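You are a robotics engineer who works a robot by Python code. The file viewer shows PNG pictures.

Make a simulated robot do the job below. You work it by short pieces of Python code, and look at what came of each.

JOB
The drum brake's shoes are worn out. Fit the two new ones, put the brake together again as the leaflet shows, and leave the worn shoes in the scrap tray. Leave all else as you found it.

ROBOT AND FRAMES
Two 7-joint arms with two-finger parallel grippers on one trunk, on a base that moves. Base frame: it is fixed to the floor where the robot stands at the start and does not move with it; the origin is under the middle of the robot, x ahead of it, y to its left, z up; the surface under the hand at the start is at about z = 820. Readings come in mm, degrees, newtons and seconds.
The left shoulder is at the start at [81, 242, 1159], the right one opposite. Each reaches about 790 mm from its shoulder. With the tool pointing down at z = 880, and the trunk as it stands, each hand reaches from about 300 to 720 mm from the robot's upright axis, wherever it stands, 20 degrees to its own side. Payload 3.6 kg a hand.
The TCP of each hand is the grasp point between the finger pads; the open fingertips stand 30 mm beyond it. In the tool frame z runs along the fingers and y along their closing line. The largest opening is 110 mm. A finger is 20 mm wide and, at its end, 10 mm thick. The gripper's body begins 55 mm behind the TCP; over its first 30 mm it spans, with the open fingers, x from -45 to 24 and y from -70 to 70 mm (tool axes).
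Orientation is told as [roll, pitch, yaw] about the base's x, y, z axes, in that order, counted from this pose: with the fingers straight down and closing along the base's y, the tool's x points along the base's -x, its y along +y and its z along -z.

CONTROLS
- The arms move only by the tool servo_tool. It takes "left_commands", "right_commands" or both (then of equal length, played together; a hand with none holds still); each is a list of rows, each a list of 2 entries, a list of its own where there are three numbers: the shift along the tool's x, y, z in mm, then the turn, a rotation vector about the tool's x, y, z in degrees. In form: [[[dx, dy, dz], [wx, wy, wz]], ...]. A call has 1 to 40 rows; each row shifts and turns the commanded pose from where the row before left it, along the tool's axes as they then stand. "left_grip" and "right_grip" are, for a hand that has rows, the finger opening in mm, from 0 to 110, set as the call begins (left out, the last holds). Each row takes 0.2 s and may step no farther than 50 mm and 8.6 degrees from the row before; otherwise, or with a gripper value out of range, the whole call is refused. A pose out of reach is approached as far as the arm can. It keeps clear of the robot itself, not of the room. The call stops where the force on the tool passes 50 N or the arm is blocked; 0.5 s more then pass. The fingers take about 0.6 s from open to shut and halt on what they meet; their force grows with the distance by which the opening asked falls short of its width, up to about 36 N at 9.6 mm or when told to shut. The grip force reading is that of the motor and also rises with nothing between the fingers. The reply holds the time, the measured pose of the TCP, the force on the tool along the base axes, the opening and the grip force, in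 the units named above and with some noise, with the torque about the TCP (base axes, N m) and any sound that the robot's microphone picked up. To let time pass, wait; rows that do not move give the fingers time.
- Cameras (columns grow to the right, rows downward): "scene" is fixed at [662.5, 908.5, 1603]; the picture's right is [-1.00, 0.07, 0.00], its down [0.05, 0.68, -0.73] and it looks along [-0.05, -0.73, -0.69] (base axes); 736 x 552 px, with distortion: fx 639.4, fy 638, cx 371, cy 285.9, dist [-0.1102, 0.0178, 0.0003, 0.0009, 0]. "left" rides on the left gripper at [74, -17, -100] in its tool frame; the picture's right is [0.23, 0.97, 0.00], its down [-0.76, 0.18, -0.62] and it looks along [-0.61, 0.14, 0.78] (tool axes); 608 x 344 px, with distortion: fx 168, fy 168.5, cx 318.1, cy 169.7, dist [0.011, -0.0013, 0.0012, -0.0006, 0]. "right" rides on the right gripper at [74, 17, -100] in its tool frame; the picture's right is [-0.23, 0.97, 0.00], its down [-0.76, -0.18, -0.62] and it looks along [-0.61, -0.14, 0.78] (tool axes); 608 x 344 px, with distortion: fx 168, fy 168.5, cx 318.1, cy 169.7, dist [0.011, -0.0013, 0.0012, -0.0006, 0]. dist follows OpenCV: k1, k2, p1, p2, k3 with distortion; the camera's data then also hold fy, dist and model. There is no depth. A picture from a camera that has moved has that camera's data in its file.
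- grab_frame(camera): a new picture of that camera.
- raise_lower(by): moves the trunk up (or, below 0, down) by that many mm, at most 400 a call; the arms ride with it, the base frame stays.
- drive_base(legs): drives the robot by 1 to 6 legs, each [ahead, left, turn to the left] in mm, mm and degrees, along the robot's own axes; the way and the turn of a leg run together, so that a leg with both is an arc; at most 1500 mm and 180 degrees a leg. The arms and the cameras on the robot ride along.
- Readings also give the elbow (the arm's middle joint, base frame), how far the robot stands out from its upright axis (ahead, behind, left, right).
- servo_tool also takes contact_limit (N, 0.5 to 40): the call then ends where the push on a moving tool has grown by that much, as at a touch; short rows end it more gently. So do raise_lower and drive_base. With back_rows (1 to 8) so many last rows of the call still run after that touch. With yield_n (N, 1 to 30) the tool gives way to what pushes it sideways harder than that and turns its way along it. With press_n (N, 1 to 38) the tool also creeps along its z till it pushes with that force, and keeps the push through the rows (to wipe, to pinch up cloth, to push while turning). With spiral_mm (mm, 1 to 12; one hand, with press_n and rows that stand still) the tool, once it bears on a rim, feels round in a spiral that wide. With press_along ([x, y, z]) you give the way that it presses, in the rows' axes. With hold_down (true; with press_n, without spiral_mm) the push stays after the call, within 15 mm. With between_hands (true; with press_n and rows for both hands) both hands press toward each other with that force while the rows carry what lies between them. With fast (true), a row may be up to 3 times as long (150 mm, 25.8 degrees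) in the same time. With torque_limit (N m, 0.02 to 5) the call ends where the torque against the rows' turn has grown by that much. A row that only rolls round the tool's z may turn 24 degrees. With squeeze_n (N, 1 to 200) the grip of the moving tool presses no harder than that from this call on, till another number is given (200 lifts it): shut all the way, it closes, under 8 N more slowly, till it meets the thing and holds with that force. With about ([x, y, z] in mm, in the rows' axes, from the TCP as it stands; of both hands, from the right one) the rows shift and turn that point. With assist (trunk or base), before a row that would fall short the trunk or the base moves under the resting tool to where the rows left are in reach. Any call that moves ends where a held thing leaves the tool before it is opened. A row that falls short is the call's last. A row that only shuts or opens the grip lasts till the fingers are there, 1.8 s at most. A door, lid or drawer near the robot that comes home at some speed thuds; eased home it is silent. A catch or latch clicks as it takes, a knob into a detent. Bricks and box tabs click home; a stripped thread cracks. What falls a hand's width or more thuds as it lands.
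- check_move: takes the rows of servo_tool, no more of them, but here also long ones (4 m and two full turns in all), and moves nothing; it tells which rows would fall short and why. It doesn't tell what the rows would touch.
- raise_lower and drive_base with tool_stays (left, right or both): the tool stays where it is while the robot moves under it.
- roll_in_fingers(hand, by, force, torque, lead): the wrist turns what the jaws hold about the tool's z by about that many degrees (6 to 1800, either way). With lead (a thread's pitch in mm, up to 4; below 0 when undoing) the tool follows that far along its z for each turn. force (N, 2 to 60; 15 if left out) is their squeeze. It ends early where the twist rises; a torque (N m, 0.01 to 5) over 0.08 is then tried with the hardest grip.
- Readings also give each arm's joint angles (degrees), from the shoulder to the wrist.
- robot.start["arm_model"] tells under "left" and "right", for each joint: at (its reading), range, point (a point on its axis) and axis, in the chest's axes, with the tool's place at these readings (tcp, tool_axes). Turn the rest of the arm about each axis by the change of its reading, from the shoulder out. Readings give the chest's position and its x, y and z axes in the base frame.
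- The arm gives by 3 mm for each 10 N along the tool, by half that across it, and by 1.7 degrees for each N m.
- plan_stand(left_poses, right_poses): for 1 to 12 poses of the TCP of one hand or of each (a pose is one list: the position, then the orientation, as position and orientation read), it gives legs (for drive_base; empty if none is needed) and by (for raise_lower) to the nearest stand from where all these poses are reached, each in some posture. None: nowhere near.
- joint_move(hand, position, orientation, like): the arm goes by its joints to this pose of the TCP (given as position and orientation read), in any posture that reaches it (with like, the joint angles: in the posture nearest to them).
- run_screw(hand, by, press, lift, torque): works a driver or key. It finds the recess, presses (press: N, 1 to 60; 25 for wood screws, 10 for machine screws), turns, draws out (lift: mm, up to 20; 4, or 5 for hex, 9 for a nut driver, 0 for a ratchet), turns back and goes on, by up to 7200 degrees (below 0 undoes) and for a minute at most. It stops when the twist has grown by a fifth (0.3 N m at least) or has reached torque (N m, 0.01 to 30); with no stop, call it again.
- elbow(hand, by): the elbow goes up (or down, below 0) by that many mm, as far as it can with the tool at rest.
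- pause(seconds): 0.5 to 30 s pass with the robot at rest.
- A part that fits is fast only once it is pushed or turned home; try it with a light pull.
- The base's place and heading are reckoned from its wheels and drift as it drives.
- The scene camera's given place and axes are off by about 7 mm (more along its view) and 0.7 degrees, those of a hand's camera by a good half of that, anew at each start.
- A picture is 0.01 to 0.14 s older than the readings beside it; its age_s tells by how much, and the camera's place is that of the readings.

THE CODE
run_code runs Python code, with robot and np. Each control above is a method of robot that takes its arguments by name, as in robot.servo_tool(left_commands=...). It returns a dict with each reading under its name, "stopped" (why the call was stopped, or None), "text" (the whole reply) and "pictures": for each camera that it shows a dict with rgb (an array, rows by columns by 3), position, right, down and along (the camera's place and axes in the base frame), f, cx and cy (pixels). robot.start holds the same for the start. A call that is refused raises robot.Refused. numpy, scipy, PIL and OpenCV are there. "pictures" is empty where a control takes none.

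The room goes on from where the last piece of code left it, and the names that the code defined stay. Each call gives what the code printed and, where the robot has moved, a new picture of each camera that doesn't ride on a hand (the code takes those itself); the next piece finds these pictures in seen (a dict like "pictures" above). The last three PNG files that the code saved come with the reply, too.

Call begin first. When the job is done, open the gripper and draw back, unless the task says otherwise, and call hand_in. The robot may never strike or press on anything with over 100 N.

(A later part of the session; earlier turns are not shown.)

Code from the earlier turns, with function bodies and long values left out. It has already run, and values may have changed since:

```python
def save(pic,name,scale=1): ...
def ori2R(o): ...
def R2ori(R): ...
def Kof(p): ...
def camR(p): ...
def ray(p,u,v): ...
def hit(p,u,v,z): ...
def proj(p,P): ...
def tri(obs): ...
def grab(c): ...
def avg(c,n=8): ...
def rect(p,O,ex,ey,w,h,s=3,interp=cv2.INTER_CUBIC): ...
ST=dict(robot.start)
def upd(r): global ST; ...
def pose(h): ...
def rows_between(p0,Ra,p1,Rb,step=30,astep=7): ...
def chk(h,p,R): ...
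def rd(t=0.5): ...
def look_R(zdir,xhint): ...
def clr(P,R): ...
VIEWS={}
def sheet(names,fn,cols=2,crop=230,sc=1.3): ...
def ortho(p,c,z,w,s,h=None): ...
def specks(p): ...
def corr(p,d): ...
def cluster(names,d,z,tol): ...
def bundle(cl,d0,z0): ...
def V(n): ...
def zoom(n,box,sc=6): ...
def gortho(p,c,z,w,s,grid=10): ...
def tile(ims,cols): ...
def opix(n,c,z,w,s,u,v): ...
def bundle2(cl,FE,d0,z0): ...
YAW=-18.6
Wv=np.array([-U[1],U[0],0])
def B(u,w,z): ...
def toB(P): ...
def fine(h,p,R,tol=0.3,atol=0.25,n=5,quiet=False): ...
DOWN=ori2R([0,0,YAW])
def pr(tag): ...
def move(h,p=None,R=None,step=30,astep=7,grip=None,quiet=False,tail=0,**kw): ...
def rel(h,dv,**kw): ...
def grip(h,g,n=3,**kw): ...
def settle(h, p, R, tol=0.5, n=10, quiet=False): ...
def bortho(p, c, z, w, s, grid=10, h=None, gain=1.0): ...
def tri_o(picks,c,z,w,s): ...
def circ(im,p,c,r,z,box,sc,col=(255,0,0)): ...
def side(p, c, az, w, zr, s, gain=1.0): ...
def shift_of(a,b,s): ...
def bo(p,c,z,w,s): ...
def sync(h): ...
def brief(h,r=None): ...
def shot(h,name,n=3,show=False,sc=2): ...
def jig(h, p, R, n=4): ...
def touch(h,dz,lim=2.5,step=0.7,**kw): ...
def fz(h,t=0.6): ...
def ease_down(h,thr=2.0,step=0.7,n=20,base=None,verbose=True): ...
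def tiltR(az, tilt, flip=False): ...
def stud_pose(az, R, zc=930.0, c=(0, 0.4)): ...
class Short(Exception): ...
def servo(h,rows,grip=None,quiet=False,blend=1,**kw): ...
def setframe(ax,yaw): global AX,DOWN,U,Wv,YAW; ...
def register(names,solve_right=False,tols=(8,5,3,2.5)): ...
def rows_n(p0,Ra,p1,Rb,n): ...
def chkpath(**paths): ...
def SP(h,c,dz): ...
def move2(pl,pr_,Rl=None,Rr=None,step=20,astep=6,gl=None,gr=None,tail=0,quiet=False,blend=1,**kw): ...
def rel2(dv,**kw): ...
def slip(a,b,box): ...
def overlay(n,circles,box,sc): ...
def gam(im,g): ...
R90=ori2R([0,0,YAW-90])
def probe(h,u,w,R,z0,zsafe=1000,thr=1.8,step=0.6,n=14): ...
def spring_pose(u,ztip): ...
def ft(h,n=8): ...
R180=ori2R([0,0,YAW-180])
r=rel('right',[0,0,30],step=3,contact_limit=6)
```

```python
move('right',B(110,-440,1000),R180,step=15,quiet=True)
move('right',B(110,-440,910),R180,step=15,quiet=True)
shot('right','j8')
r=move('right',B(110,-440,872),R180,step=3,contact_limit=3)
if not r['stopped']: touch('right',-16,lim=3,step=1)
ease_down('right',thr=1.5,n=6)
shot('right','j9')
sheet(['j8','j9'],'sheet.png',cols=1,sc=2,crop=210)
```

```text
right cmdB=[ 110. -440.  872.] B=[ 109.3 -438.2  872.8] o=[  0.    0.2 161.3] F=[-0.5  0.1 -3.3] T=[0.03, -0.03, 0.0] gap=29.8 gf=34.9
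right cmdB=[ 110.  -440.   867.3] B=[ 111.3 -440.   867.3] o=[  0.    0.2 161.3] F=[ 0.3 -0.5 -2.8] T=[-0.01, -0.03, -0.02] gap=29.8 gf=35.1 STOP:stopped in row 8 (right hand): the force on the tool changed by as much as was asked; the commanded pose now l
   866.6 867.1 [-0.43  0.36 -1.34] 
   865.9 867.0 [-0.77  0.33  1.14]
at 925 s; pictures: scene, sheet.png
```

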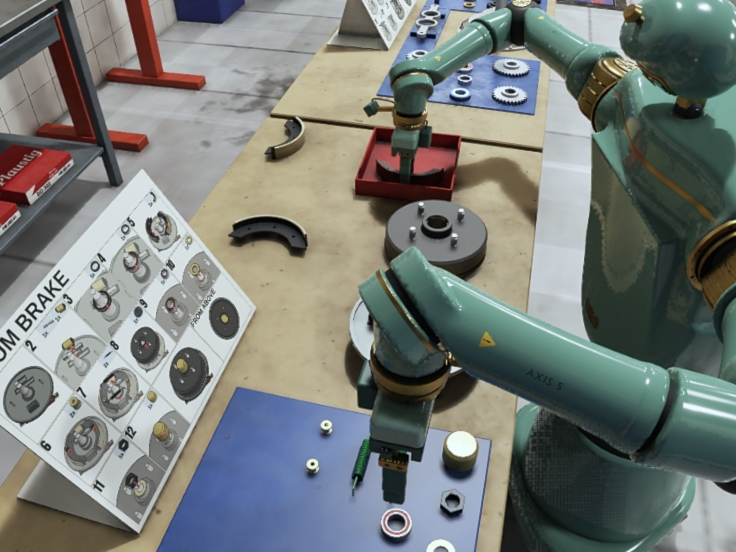

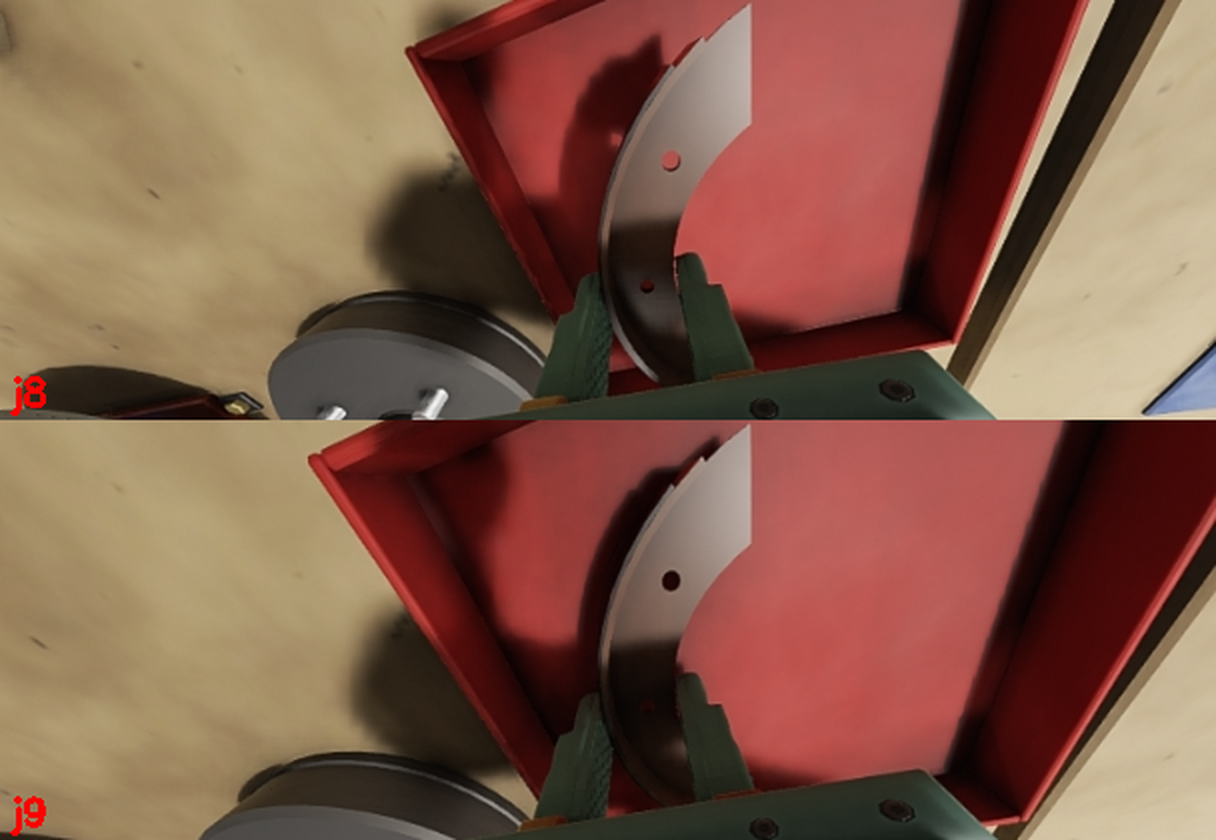

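```python
grip('right',40,n=4)
rel('right',[0,0,50],step=5,quiet=True)
move('right',B(80,-400,1020),R180,quiet=True)
shot('right','j10')
move('right',B(60,-260,1020),R90,quiet=True,grip=42)
move('right',B(30,-120,1020),DOWN,quiet=True)
move('right',B(1,-69.6,1010),DOWN,quiet=True)
shot('right','j11')
move('right',B(1,-69.6,950),DOWN,step=10,quiet=True)
jig('right',B(1,-69.6,945),DOWN,6)
shot('right','j12');print(ST['right_joint angles'])
save(np.hstack([bortho(V('j12'),(0,-50),888,140,6,gain=1.5),bortho(V('j11'),(0,20),875,140,6,gain=1.5)]),'o.png')
```

```text
right cmdB=[ 110.  -440.   865.9] B=[ 110.4 -439.9  865.8] o=[  0.2   0.1 161.3] F=[ 0.1  0.5 -0.8] T=[0.04, -0.02, 0.0] gap=39.7 gf=0.1 |right_mean force: [-0.08, -0.05, 0.19]
right cmdB=[  1.  -69.6 945. ] B=[  1.5 -69.9 945.5] o=[  0.   -0.1 -18.5] F=[ 0.  -0.5 -0.1] T=[0.01, -0.01, 0.0] gap=41.5 gf=0.0
[119.8, 14.7, -103.1, 103.7, -104.0, 93.3, -103.7]
at 943 s; pictures: scene, o.png
```

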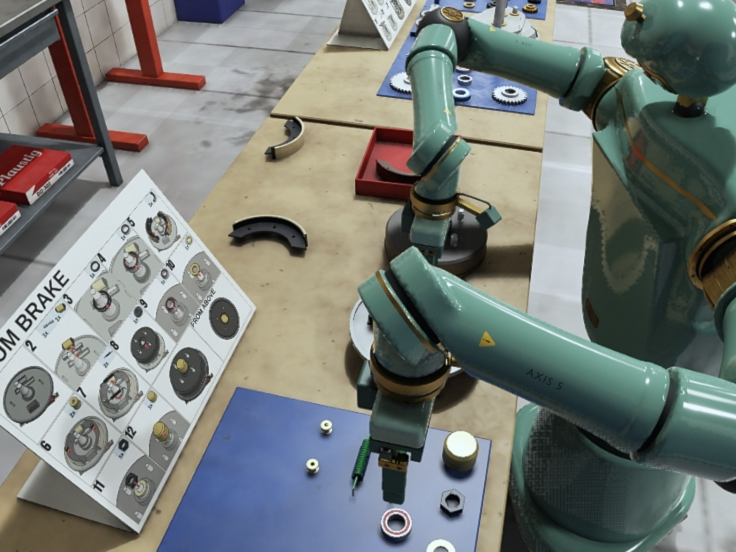

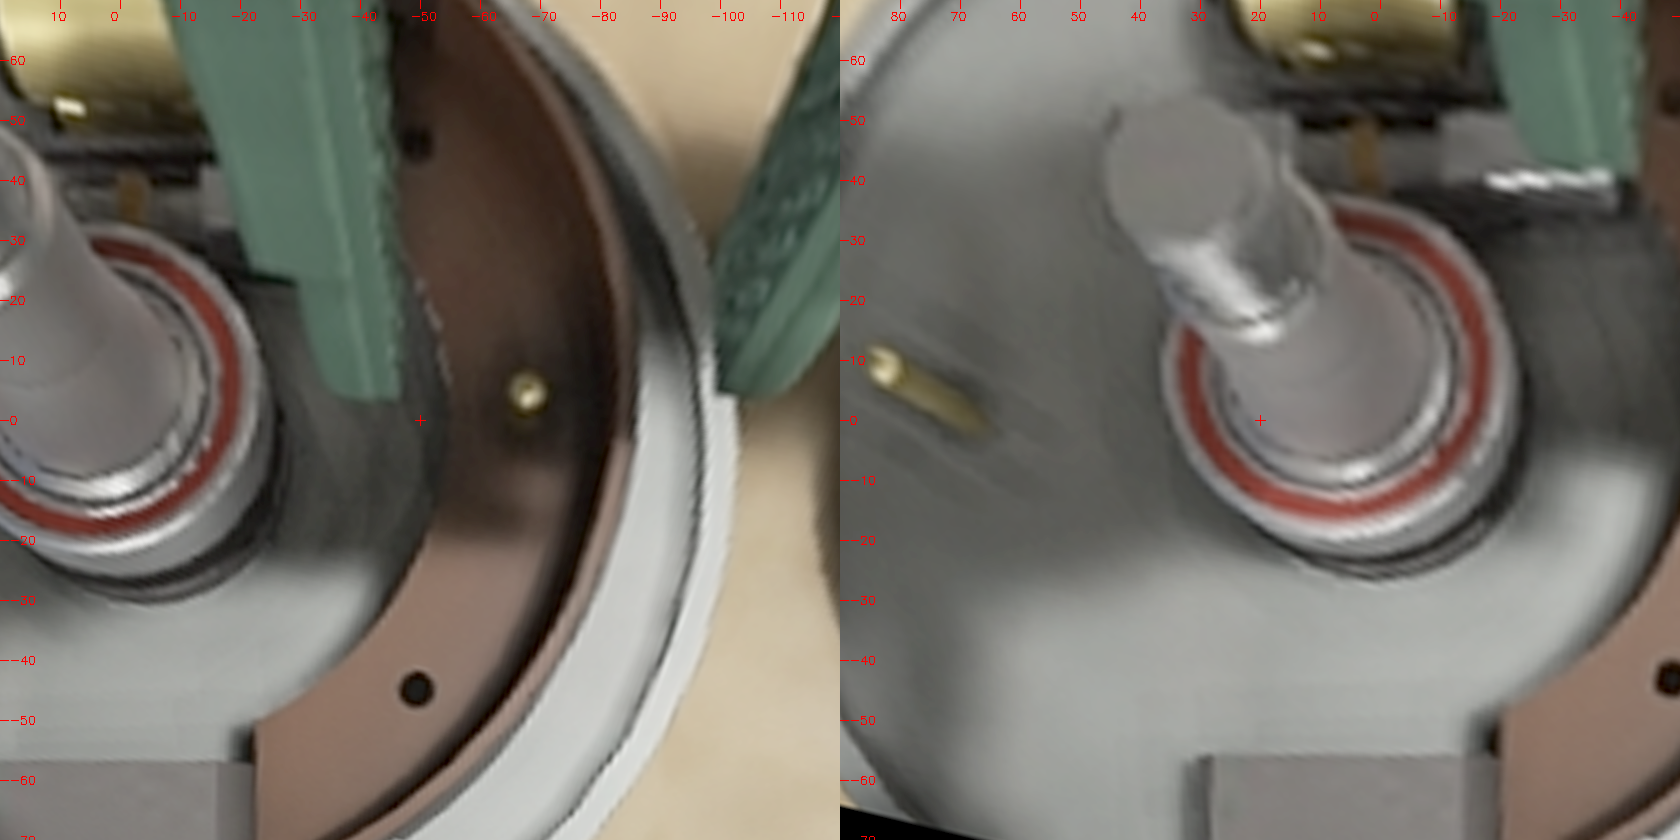

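```python
r=move('right',B(1.3,-69.6,912),DOWN,step=2,contact_limit=3,tail=1)
assert not r['stopped']
shot('right','j13')
grip('right',0,n=8,squeeze_n=15)
grip('right',0,n=3,squeeze_n=200)
shot('right','j14')
for i in range(4):
    r=rel('right',[0,0,1.5],blend=0,tail=2)
    if r['stopped'] or ST['right_ft_force'][2]<-16:break
r=rel('right',[0,0,16],step=1.5,contact_limit=6)
shot('right','j15')
save(np.hstack([gam(zoom(n,(260,0,400,200),4),1.5) for n in ('j13','j14','j15')]),'o.png')
```

```text
right cmdB=[  1.3 -69.5 912. ] B=[  1.5 -68.8 911.9] o=[  0.   -0.1 -18.5] F=[ 0.3  0.3 -0.4] T=[0.03, -0.05, 0.04] gap=41.5 gf=0.1
right cmdB=[  1.3 -69.5 912. ] B=[  1.2 -69.1 912.2] o=[  0.    0.  -18.5] F=[0.  0.4 1.7] T=[0.08, -0.06, 0.0] gap=30.0 gf=13.9 |right_mean force: [-0.5, 0.42, 1.13]
right cmdB=[  1.3 -69.5 912. ] B=[  1.1 -69.1 912.2] o=[  0.1   0.  -18.5] F=[0.6 0.4 1.8] T=[-0.05, -0.17, 0.0] gap=29.8 gf=35.2 |right_mean force: [0.77, -0.13, 1.79]
right cmdB=[  1.3 -69.5 913.5] B=[  0.8 -68.9 912.3] o=[ -0.1   0.  -18.5] F=[ 0.  -0.3 -2.7] T=[-0.05, 0.03, 0.0] gap=29.9 gf=35.0 |right_mean force: [0.09, -0.36, -1.93]
right cmdB=[  1.3 -69.5 915. ] B=[  0.6 -68.4 914.3] o=[  0.    0.  -18.5] F=[-0.1  0.5 -2.6] T=[-0.04, -0.01, -0.01] gap=29.9 gf=34.3 |right_mean force: [0.5, -0.47, -2.15]
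right cmdB=[  1.3 -69.5 916.5] B=[  1.  -67.6 916.3] o=[  0.    0.  -18.5] F=[ 0.1 -0.7 -3.4] T=[-0.05, 0.0, -0.01] gap=29.9 gf=34.3 |right_mean force: [0.05, -0.01, -2.17]
right cmdB=[  1.3 -69.5 918. ] B=[ -0.1 -70.  917.9] o=[  0.    0.  -18.5] F=[-0.2  0.3 -2. ] T=[-0.02, -0.01, 0.0] gap=29.9 gf=35.1 |right_mean force: [0.27, -0.4, -1.93]
right cmdB=[  1.2 -69.3 934.1] B=[  0.3 -67.5 935.1] o=[  0.    0.  -18.5] F=[ 0.9  0.2 -2.2] T=[-0.03, 0.02, -0.01] gap=29.9 gf=34.6
at 957 s; pictures: scene, o.png
```

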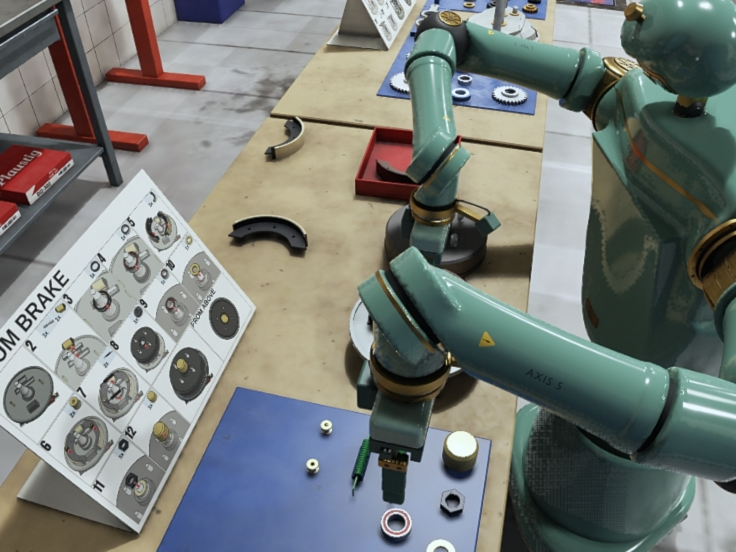

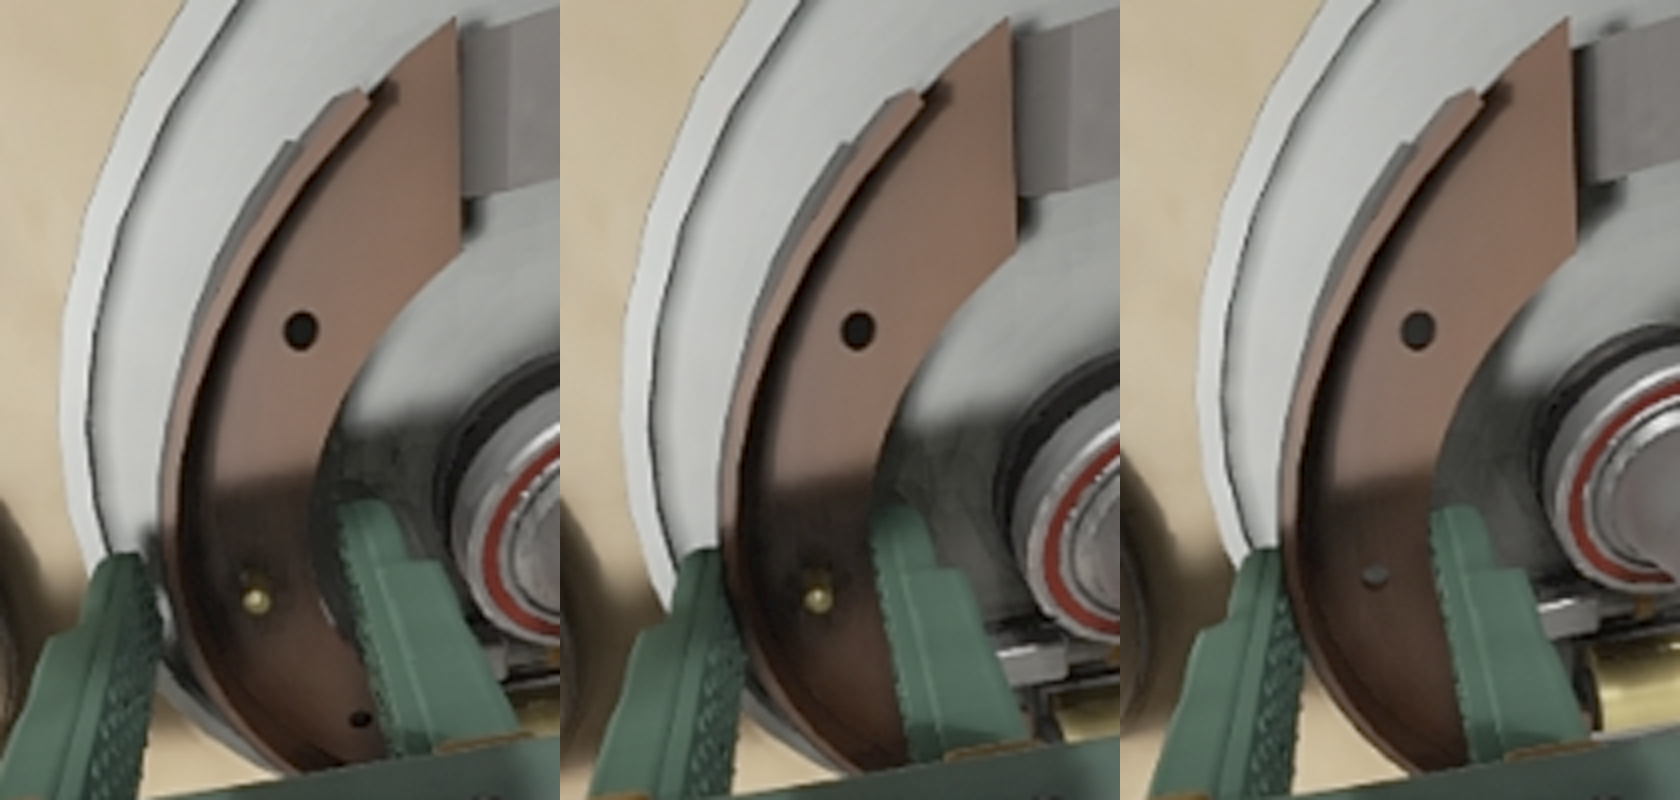

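```python
rel('right',[0,0,30],step=3,contact_limit=6,quiet=True)
shot('right','j16')
move('right',B(1.3,-69.6,1010),DOWN,step=10,quiet=True)
move('right',B(113,-547,1000),DOWN,step=20,quiet=True)
move('right',B(113,-547,925),DOWN,step=10)
shot('right','j17',show=True)
save(bortho(V('j10'),(110,-490),840,240,4),'o.png')
```

```text
SHORT ['row 22 (row 22: joint 1, 3, 7 at its end (1 is at the shoulder); short by 11.0 mm and 0.0 degrees)'] cmd [ 465.31 -317.51 1000.  ] meas [ 473.5 -249.1 1001.3]
Traceback (most recent call last):
  File "code79", line 5, in <module>
    move('right',B(113,-547,1000),DOWN,step=20,quiet=True)
    ~~~~^^^^^^^^^^^^^^^^^^^^^^^^^^^^^^^^^^^^^^^^^^^^^^^^^^
  File "code19", line 40, in move
    return servo(h,rows_between(p0,Ra,p,R,step,astep)+[Z]*tail,grip,quiet,**kw)
  File "code48", line 7, in servo
    raise Short()
Short
at 966 s; pictures: scene
```

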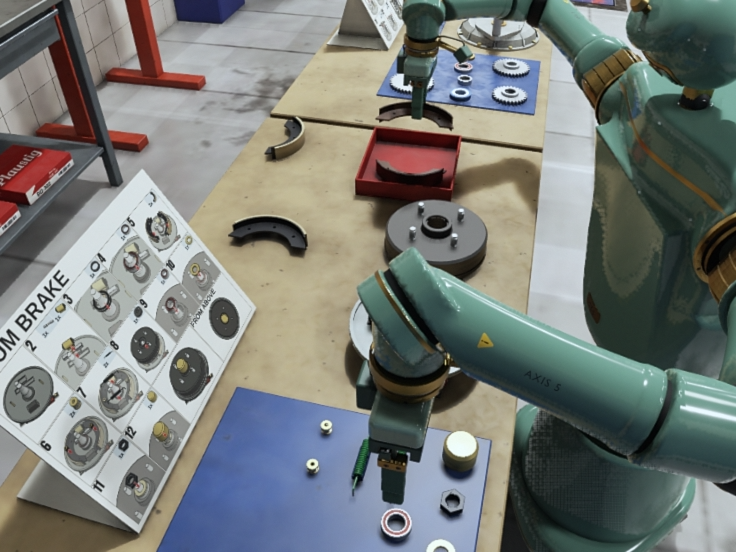

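```python
sync('right');brief('right')
move('right',B(100,-470,1005),R90,quiet=True)
move('right',B(110,-515,1000),R180)
move('right',B(112,-515,925),R180,step=10);jig('right',B(112,-515,915),R180,2)
shot('right','j17',show=True)
save(bortho(V('j10'),(110,-490),840,240,4),'o.png')
```

```text
right cmdB=[  99.  -479.5 1001.3] B=[  99.  -479.5 1001.3] o=[  0.    0.  -18.5] F=[ 0.1 -0.6 -2.1] T=[-0.03, 0.01, -0.03] gap=29.9 gf=34.5
right cmdB=[ 110. -515. 1000.] B=[ 108.7 -514.5 1000.4] o=[  0.    0.1 161.3] F=[ 1.2  0.3 -2.3] T=[-0.01, -0.03, -0.01] gap=29.9 gf=34.9
right cmdB=[ 111.3 -515.   924.8] B=[ 110.6 -515.1  924.5] o=[ -0.1   0.  161.5] F=[ 0.7  0.2 -2.2] T=[0.02, -0.03, -0.01] gap=29.9 gf=34.3
right cmdB=[ 111.6 -514.7  915. ] B=[ 110.5 -513.8  915.1] o=[ -0.1   0.1 161.5] F=[ 0.2  0.1 -2.3] T=[0.02, -0.01, -0.03] gap=29.9 gf=34.6
at 976 s; pictures: scene, j17.png, o.png
```

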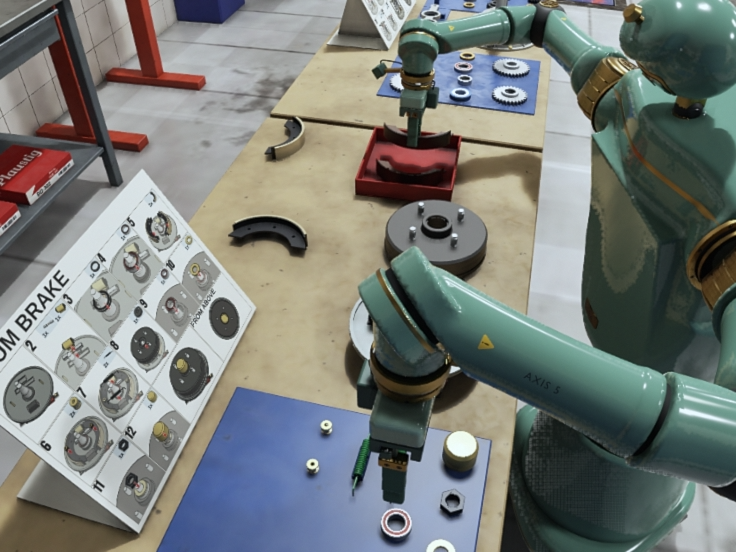

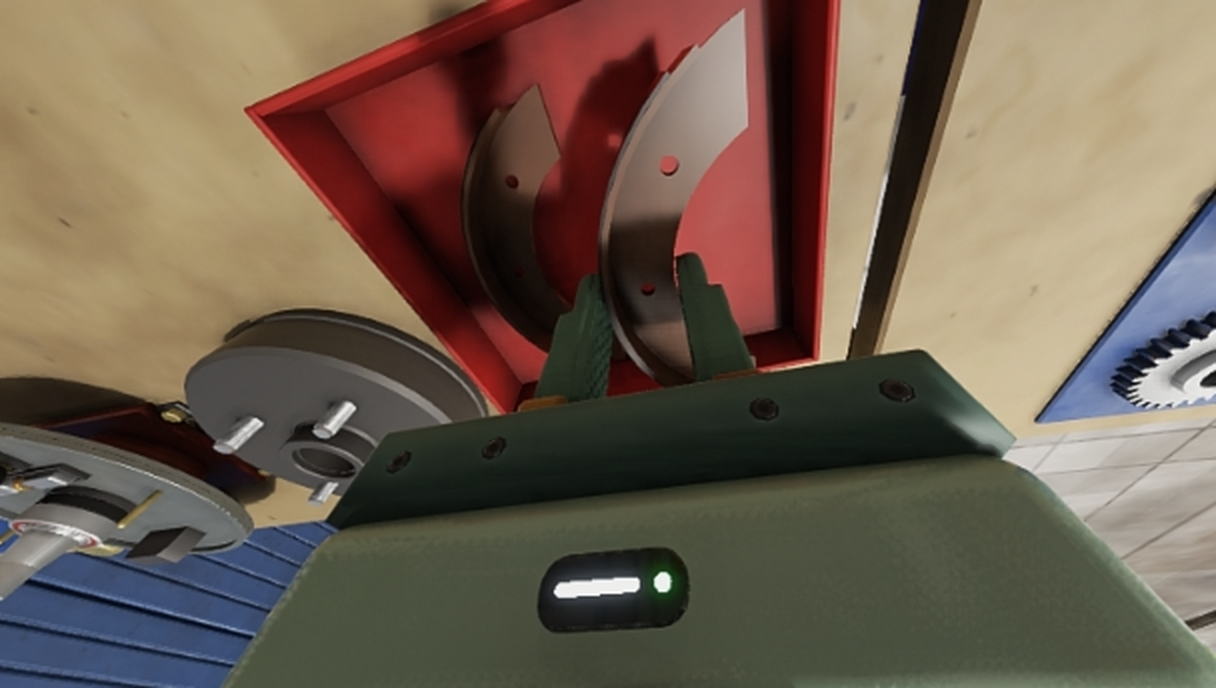

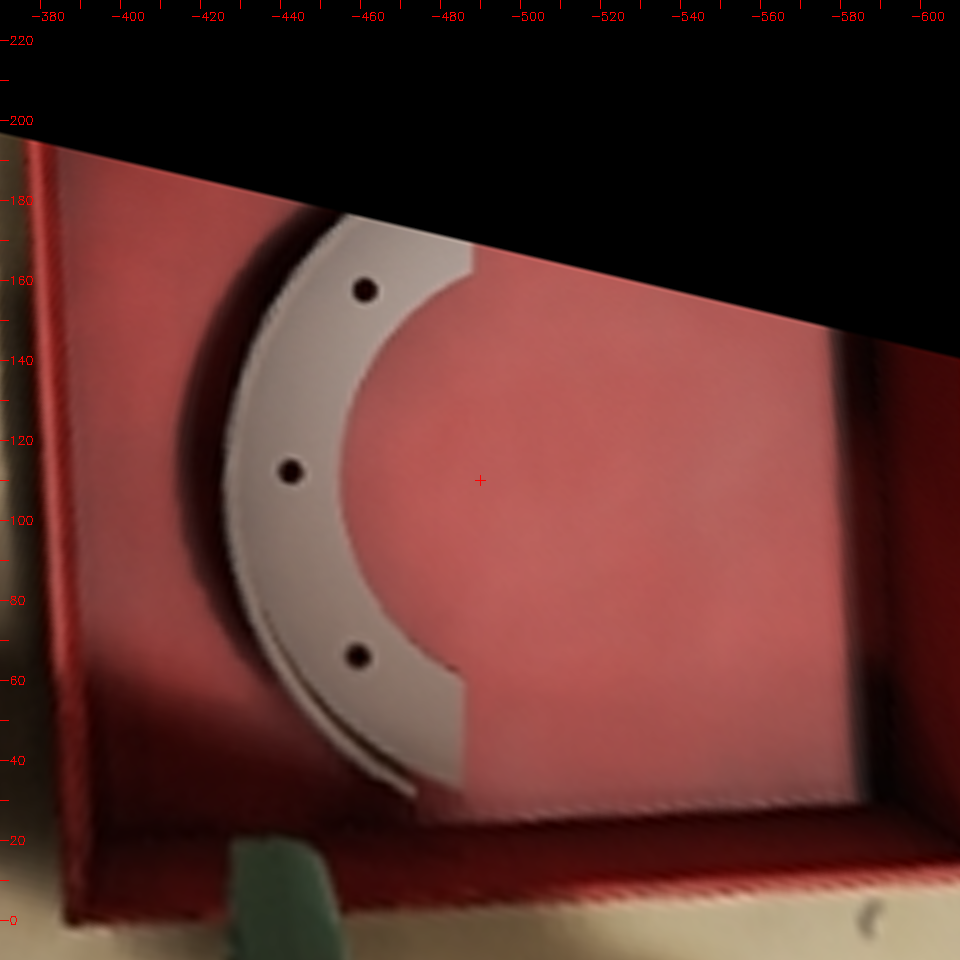

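```python
r=move('right',B(114,-513,873),R180,step=3,contact_limit=3)
if not r['stopped']: touch('right',-12,lim=3,step=1)
ease_down('right',thr=2.5,n=6)
grip('right',40,n=4)
rel('right',[0,0,60],step=5,quiet=True)
move('right',B(130,-480,1000),R180,quiet=True,grip=60)
move('right',B(190,-400,1000),R180)
shot('right','p1',show=True)
print(ST['right_joint angles'],ST['chest position'])
```

```text
right cmdB=[ 114.2 -512.8  873.1] B=[ 114.9 -512.   873.7] o=[ -0.1   0.1 161.5] F=[ 0.5  0.  -2.3] T=[-0.02, -0.01, -0.02] gap=29.9 gf=34.9
right cmdB=[ 114.2 -512.8  865.8] B=[ 112.9 -512.2  865.8] o=[  0.    0.  161.5] F=[-1.   0.2 -0.9] T=[0.0, 0.07, -0.01] gap=29.9 gf=35.2 STOP:stopped in row 8 (right hand): the force on the tool changed by as much as was asked; the commanded pose now l
   865.1 865.8 [ 0.46  0.19 -1.36] 
   864.4 865.7 [-1.17 -0.09  0.99] 
   863.7 865.6 [-1.74 -0.61  4.02] 
right cmdB=[ 114.2 -512.8  863.7] B=[ 113.4 -512.3  865.7] o=[  0.2  -0.1 161.4] F=[0.1 0.2 0.2] T=[-0.04, 0.0, 0.0] gap=39.4 gf=0.1 |right_mean force: [0.3, -0.03, -0.23]
right cmdB=[ 190.2 -400.1 1000.5] B=[ 191.1 -400.3 1002.3] o=[  0.2  -0.1 161.4] F=[-0.1  0.8 -0.6] T=[0.02, -0.01, 0.01] gap=59.8 gf=0.0
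[122.4, 62.6, -101.1, 93.1, -120.7, 118.1, 9.0] [143.2, 183.3, 1111.1]
at 992 s; pictures: scene, p1.png
```

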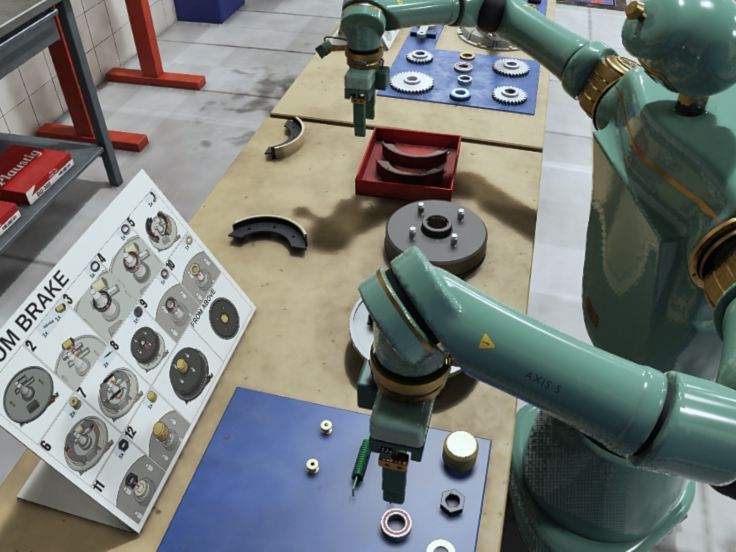

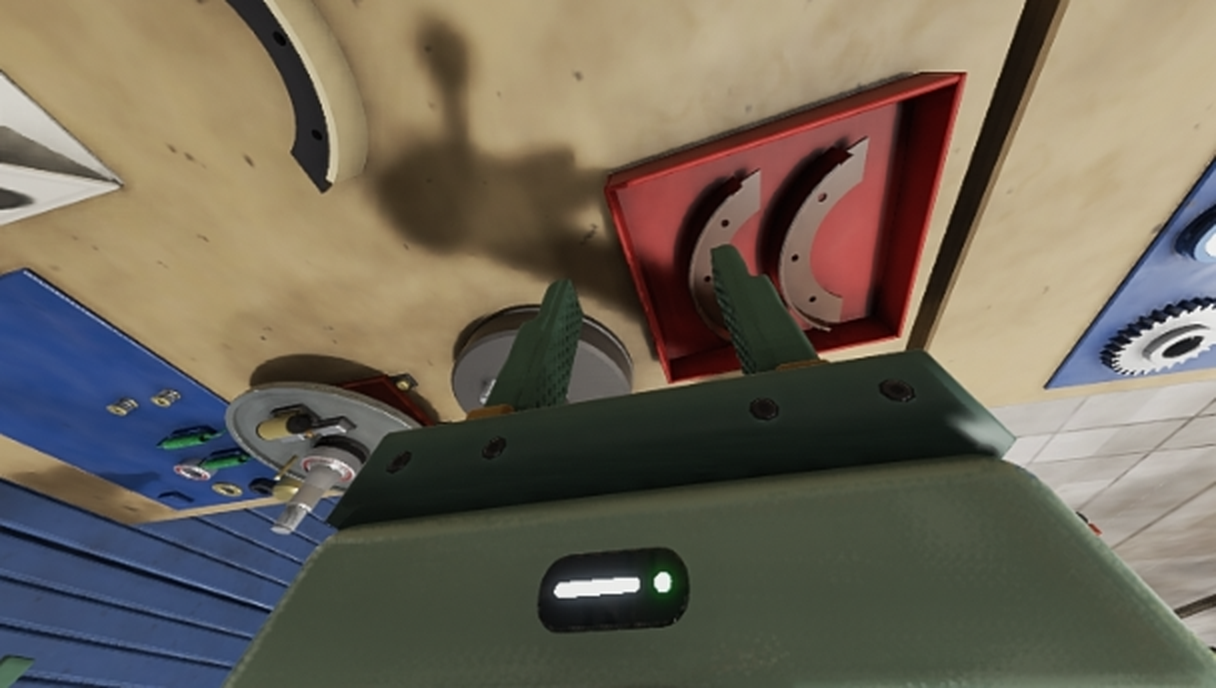

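```python
move('right',B(230,-300,1000),R90,quiet=True)
move('right',B(270,-250,960),DOWN);shot('right','p2')
print(ST['right_joint angles'])
chk('right',B(290,-500,960),ori2R([0,-15,YAW-25]))
move('right',B(290,-500,960),ori2R([0,-15,YAW-25]));shot('right','p3')
print(ST['right_joint angles'])
save(np.hstack([bortho(V('p2'),(340,-240),836.5,200,4,gain=1.8),bortho(V('p3'),(400,-520),836.5,200,4,gain=1.8)]),'o.png')
sheet(['p2','p3'],'sheet.png',cols=1,sc=2,crop=210)
```

```text
right cmdB=[ 269.7 -250.1  960. ] B=[ 268.5 -250.3  960.1] o=[ -0.1  -0.1 -18.9] F=[-0.5 -0.1 -0.6] T=[0.0, -0.04, 0.0] gap=59.8 gf=0.1
[117.6, 30.2, -111.8, 60.2, -103.4, 101.5, -165.9]
every row is in reach
right cmdB=[ 290.  -500.2  959.7] B=[ 290.1 -500.7  959. ] o=[  0.  -14.9 -43.5] F=[0.3 0.3 0. ] T=[0.0, 0.05, 0.0] gap=59.8 gf=0.0
[124.9, 61.9, -116.8, 75.3, -118.1, 92.2, -151.5]
at 1001 s; pictures: scene, o.png, sheet.png
```

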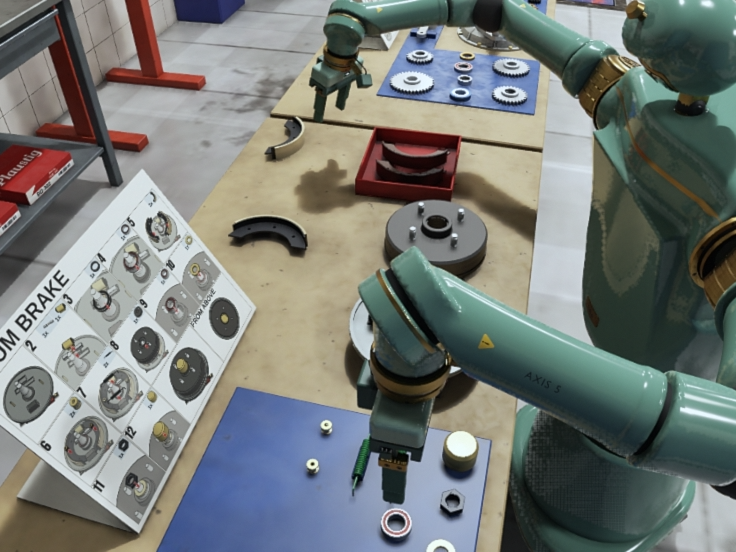

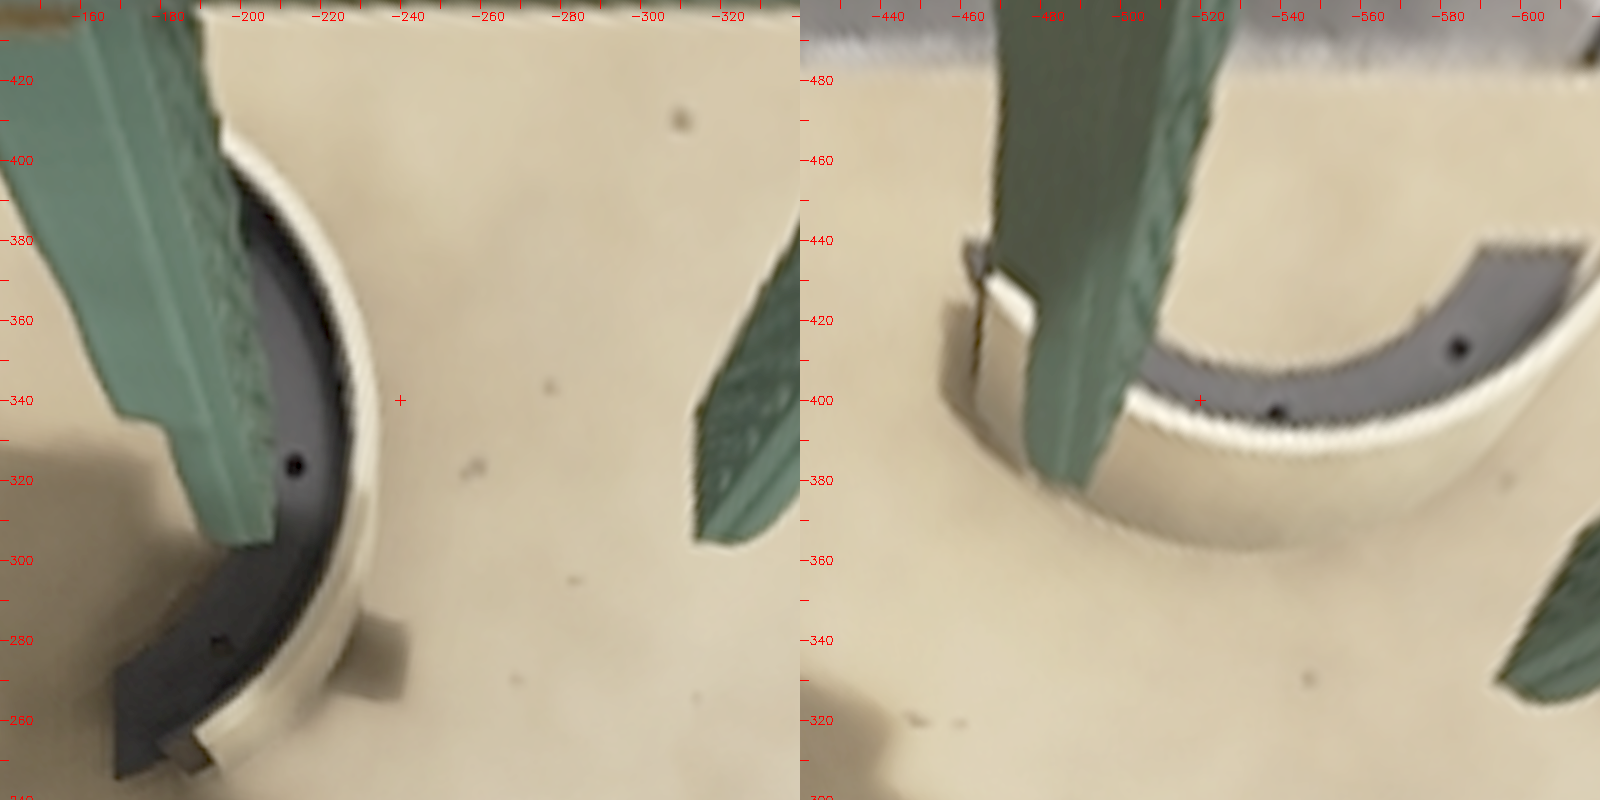

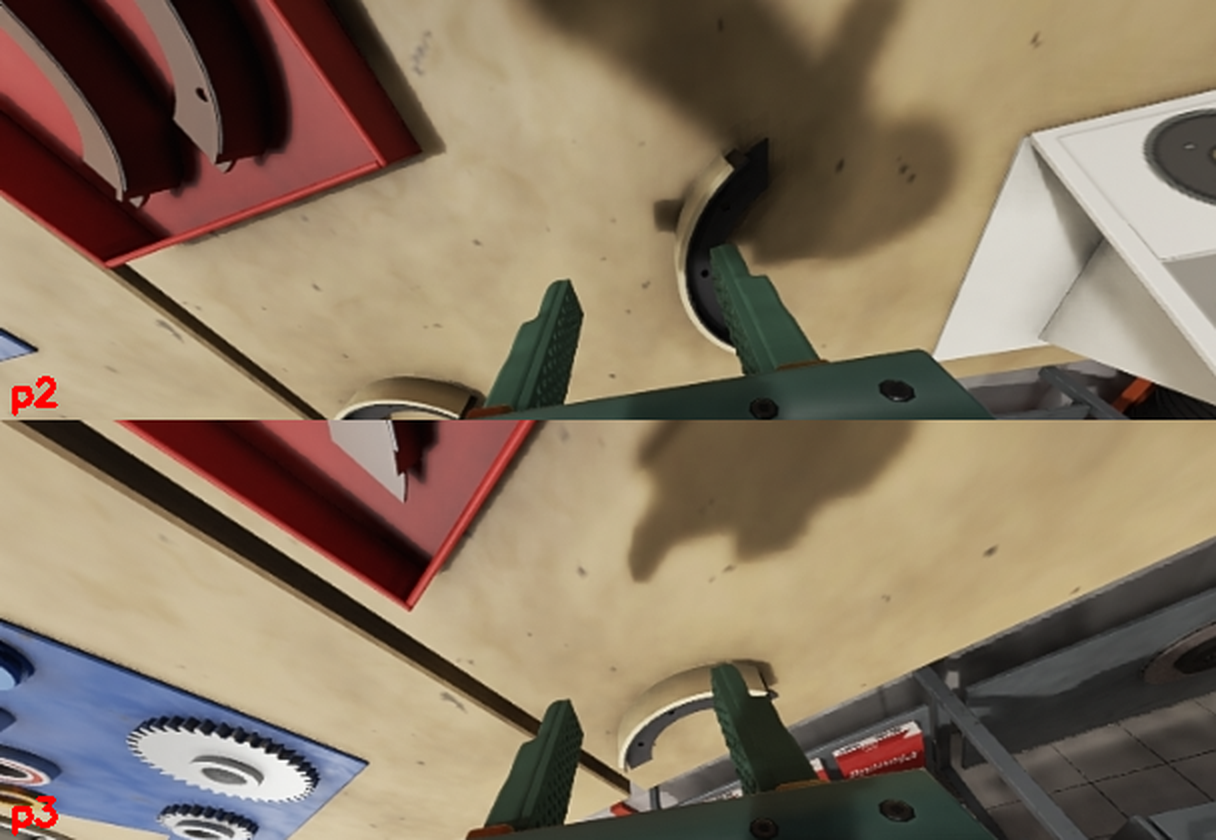

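```python
chk('right',B(391.3,-539,863),R90)
r=robot.plan_stand(right_poses=[[*B(391.3,-539,863),0,0,YAW-90],[*B(391.3,-539,920),0,0,YAW-90]]);print(r['text'])
r=robot.plan_stand(right_poses=[[*B(323.5,-217.2,863),0,0,YAW],[*B(323.5,-217.2,920),0,0,YAW]]);print(r['text'])
chkpath(right=[(B(300,-300,930),DOWN,4),(B(323.5,-217.2,920),DOWN,3),(B(323.5,-217.2,863),DOWN,3)])
print(ST['trunk travel left (down, up)'],ST['left_joint angles'])
```

```text
right hand would fall short: row 3, 4 (row 3: the arm is stretched; short by 23.0 mm and 10.0 degrees; no clear posture reaches the last pose from here; it does with the base 100.0 mm ahead and 0.0 to the left and the trunk moved by -150.0; with assist the robot looks for a place from which the rows are in reach)
legs: [[150.0, -75.0, 0.0], [0.0, 0.0, 30.0]]
by: 100.0
legs: [[75.0, 0.0, 0.0], [0.0, 0.0, 15.0]]
by: 0.0
right hand would fall short: row 4, 5, 6, 7, 8, 9, 10 (row 4: joint 7 at its end (1 is at the shoulder); short by 8.0 mm and 1.0 degrees; the last pose is in reach with the trunk moved by -150.0 mm; with assist the robot looks for a place from which the rows are in reach)
[-226.0, 537.0] [127.6, 57.2, -99.8, 85.7, 148.2, -127.9, 55.7]
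at 1001 s; pictures: scene
```

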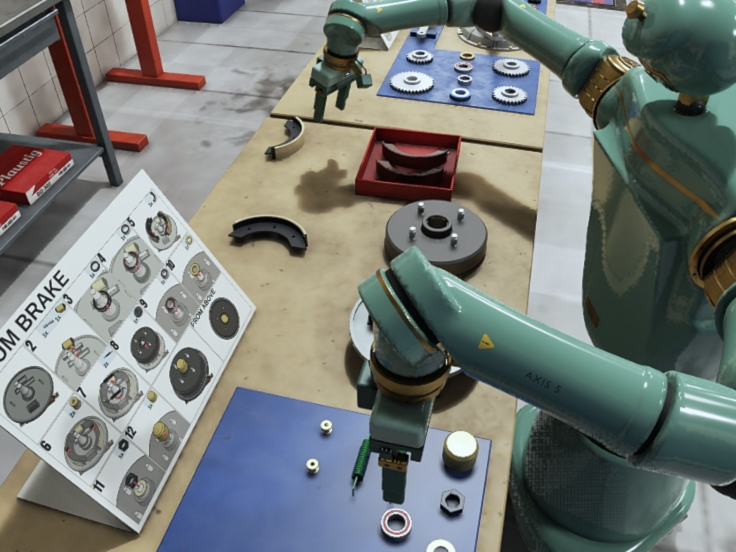

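```python
def shoe_grip(hole,conv_az,phi,tilt,lean_sign,flip,zweb=838.0,depth=7.0):
    # arc centre, grip point at arc angle phi from the middle; hand leans along the tangent
    c=np.array(hole)-68*np.array([np.cos(np.radians(conv_az)),np.sin(np.radians(conv_az))])
    a=conv_az+phi;g=c+71.6*np.array([np.cos(np.radians(a)),np.sin(np.radians(a))])
    R=tiltR(a+90*lean_sign,tilt,flip)
    return B(g[0],g[1],zweb)-R[:,2]*(30-depth),R
for nm,args in dict(A1=((323.5,-213.5),-90,0,20,-1,False),A2=((323.5,-213.5),-90,0,20,-1,True),B1=((395,-539),180,35,35,-1,False),B2=((395,-539),180,35,35,-1,True),B3=((395,-539),180,40,40,-1,False),B4=((395,-539),180,30,40,-1,False)).items():
    P,R=shoe_grip(*args);print(nm,toB(P),R2ori(R))
    chkpath(right=[(P+[-60,0,70],R,8),(P+[0,0,45],R,2),(P,R,2)])
```

```text
A1 [ 315.63 -217.1   859.61] [  0.   -20.   -18.54]
every row is in reach
A2 [ 315.63 -217.1   859.61] [ -0.    20.   161.46]
every row is in reach
B1 [ 396.78 -569.26  856.84] [  0.   -35.   -73.54]
every row is in reach
B2 [ 396.78 -569.26  856.84] [  0.    35.   106.46]
right hand would fall short: row 2, 3, 4, 5, 6, 7, 8, 9, 10, 11, 12 (row 2: joint 7 at its end (1 is at the shoulder); short by 12.0 mm and 18.0 degrees; the last pose is in reach with the trunk moved by -100.0 mm; with assist the robot looks for a place from which the rows are in reach)
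B3 [ 398.65 -573.7   855.62] [ -0.   -40.   -68.54]
every row is in reach
B4 [ 393.6  -562.    855.62] [  0.   -40.   -78.54]
every row is in reach
at 1001 s; pictures: scene
```

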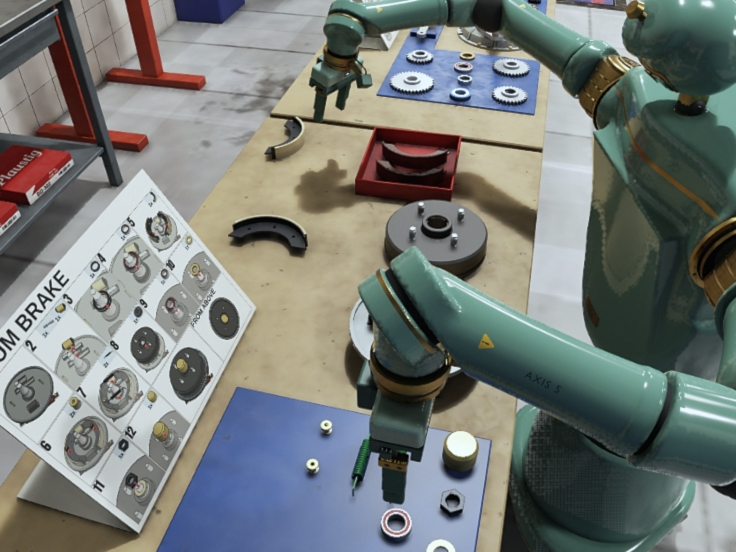

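```python
for phi,t in ((15,40),(20,38),(25,35)):
    P,R=shoe_grip((395,-539),180,phi,t,-1,False,depth=10.5);print(phi,t)
    chkpath(right=[(P+[-40,0,70],R,8),(P+[0,0,42],R,2),(P,R,2)])
P,R=shoe_grip((395,-539),180,30,38,-1,False,depth=10.5)
move('right',P+[-40,0,80],R,grip=50);shot('right','p4')
move('right',P+[0,0,48],R);jig('right',P+[0,0,46],R,2);shot('right','p5');print(ST['right_joint angles'])
save(np.hstack([bortho(V(n),(410,-540),839.5,180,3,gain=1.8) for n in ('p3','p4','p5')]),'o.png')
```

```text
15 40
right hand would fall short: row 10, 11 (row 10: the arm is stretched; short by 22.0 mm and 0.0 degrees; the last pose is in reach with the trunk moved by -150.0 mm; with assist the robot looks for a place from which the rows are in reach)
20 38
right hand would fall short: row 10, 11, 12 (row 10: the arm is stretched; short by 13.0 mm and 0.0 degrees; the last pose is in reach with the trunk moved by -150.0 mm; with assist the robot looks for a place from which the rows are in reach)
25 35
right hand would fall short: row 10, 11, 12 (row 10: the arm is stretched; short by 10.0 mm and 0.0 degrees; the last pose is in reach with the trunk moved by -150.0 mm; with assist the robot looks for a place from which the rows are in reach)
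right cmdB=[ 357.4 -576.7  933.4] B=[ 358.8 -575.3  933.4] o=[  0.2 -37.9 -78.8] F=[0.1 0.  0.5] T=[-0.04, 0.01, -0.04] gap=49.8 gf=0.1
right cmdB=[ 394.9 -564.6  901.2] B=[ 394.6 -565.4  900.6] o=[  0.2 -37.9 -78.7] F=[0.8 0.3 0.2] T=[0.02, 0.0, -0.03] gap=49.8 gf=0.1
right cmdB=[ 395.  -564.7  899.2] B=[ 395.3 -566.   898.5] o=[  0.1 -38.  -78.8] F=[ 0.9 -0.3  0.4] T=[0.02, -0.01, 0.03] gap=49.8 gf=0.1
[101.7, 35.2, -114.3, 23.3, -126.7, 78.3, -125.8]
at 1006 s; pictures: scene, o.png
```

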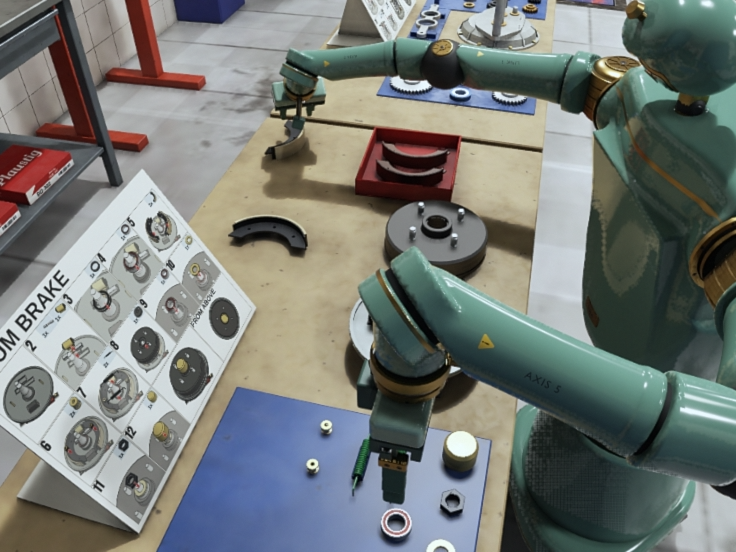

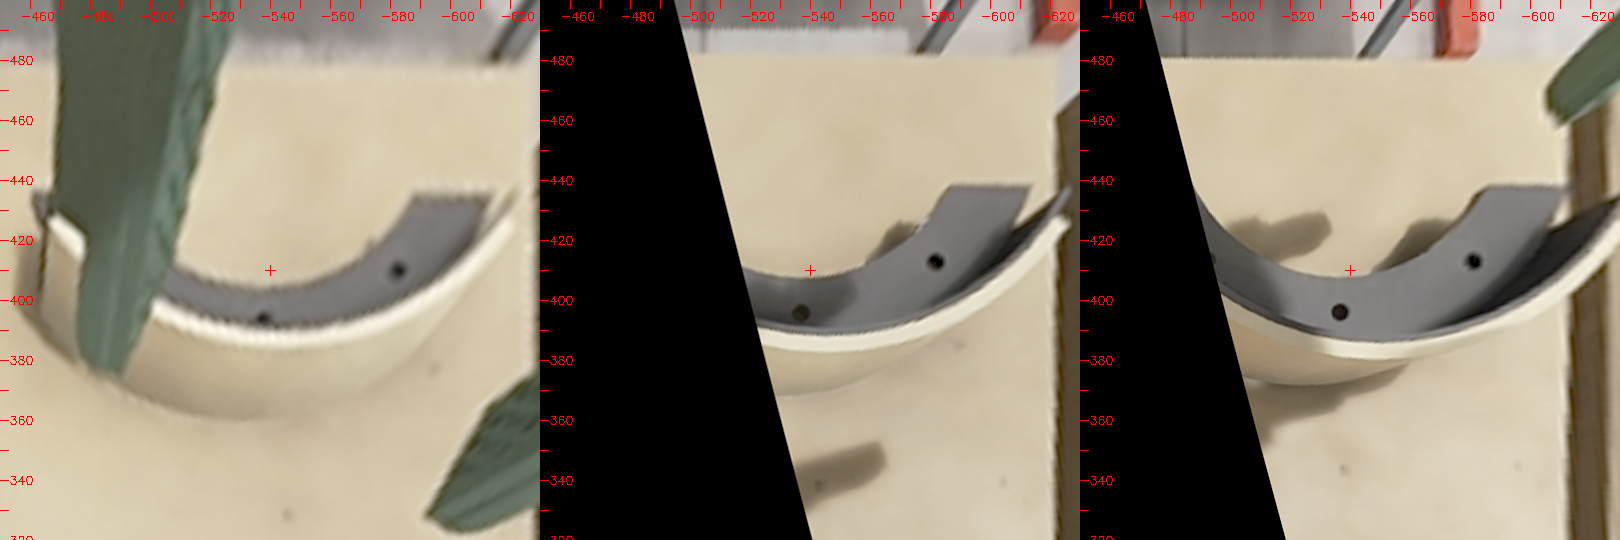

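```python
P,R=shoe_grip((396.5,-538.3),180,30,38,-1,False,zweb=836.3,depth=9.5)
r=move('right',P,R,step=2.5,contact_limit=3,tail=1)
assert not r['stopped']
shot('right','p6')
grip('right',0,n=8,squeeze_n=15)
grip('right',0,n=3,squeeze_n=200)
shot('right','p7')
rel('right',[0,0,8],step=1.5,tail=2,blend=0)
shot('right','p8')
sheet(['p6','p7','p8'],'sheet.png',cols=1,sc=2,crop=200)
```

```text
SHORT ['row 19 (row 19: the arm is stretched; short by 3.0 mm and 0.0 degrees)'] cmd [ 728.64 -422.9   852.45] meas [ 725.2 -422.3  857.8]
right cmdB=[ 396.2 -563.2  852.5] B=[ 392.7 -563.7  857.8] o=[  0.2 -38.  -78.6] F=[0.1 0.5 0. ] T=[0.01, 0.01, -0.04] gap=49.8 gf=0.0 |right hand out of reach, approached as far as the arm can: row 19 (row 19: the arm is stretched; short by 3.0 mm and 0.0 degrees)
Traceback (most recent call last):
  File "code86", line 3, in <module>
    r=move('right',P,R,step=2.5,contact_limit=3,tail=1)
  File "code19", line 40, in move
    return servo(h,rows_between(p0,Ra,p,R,step,astep)+[Z]*tail,grip,quiet,**kw)
  File "code48", line 7, in servo
    raise Short()
Short
at 1010 s; pictures: scene
```

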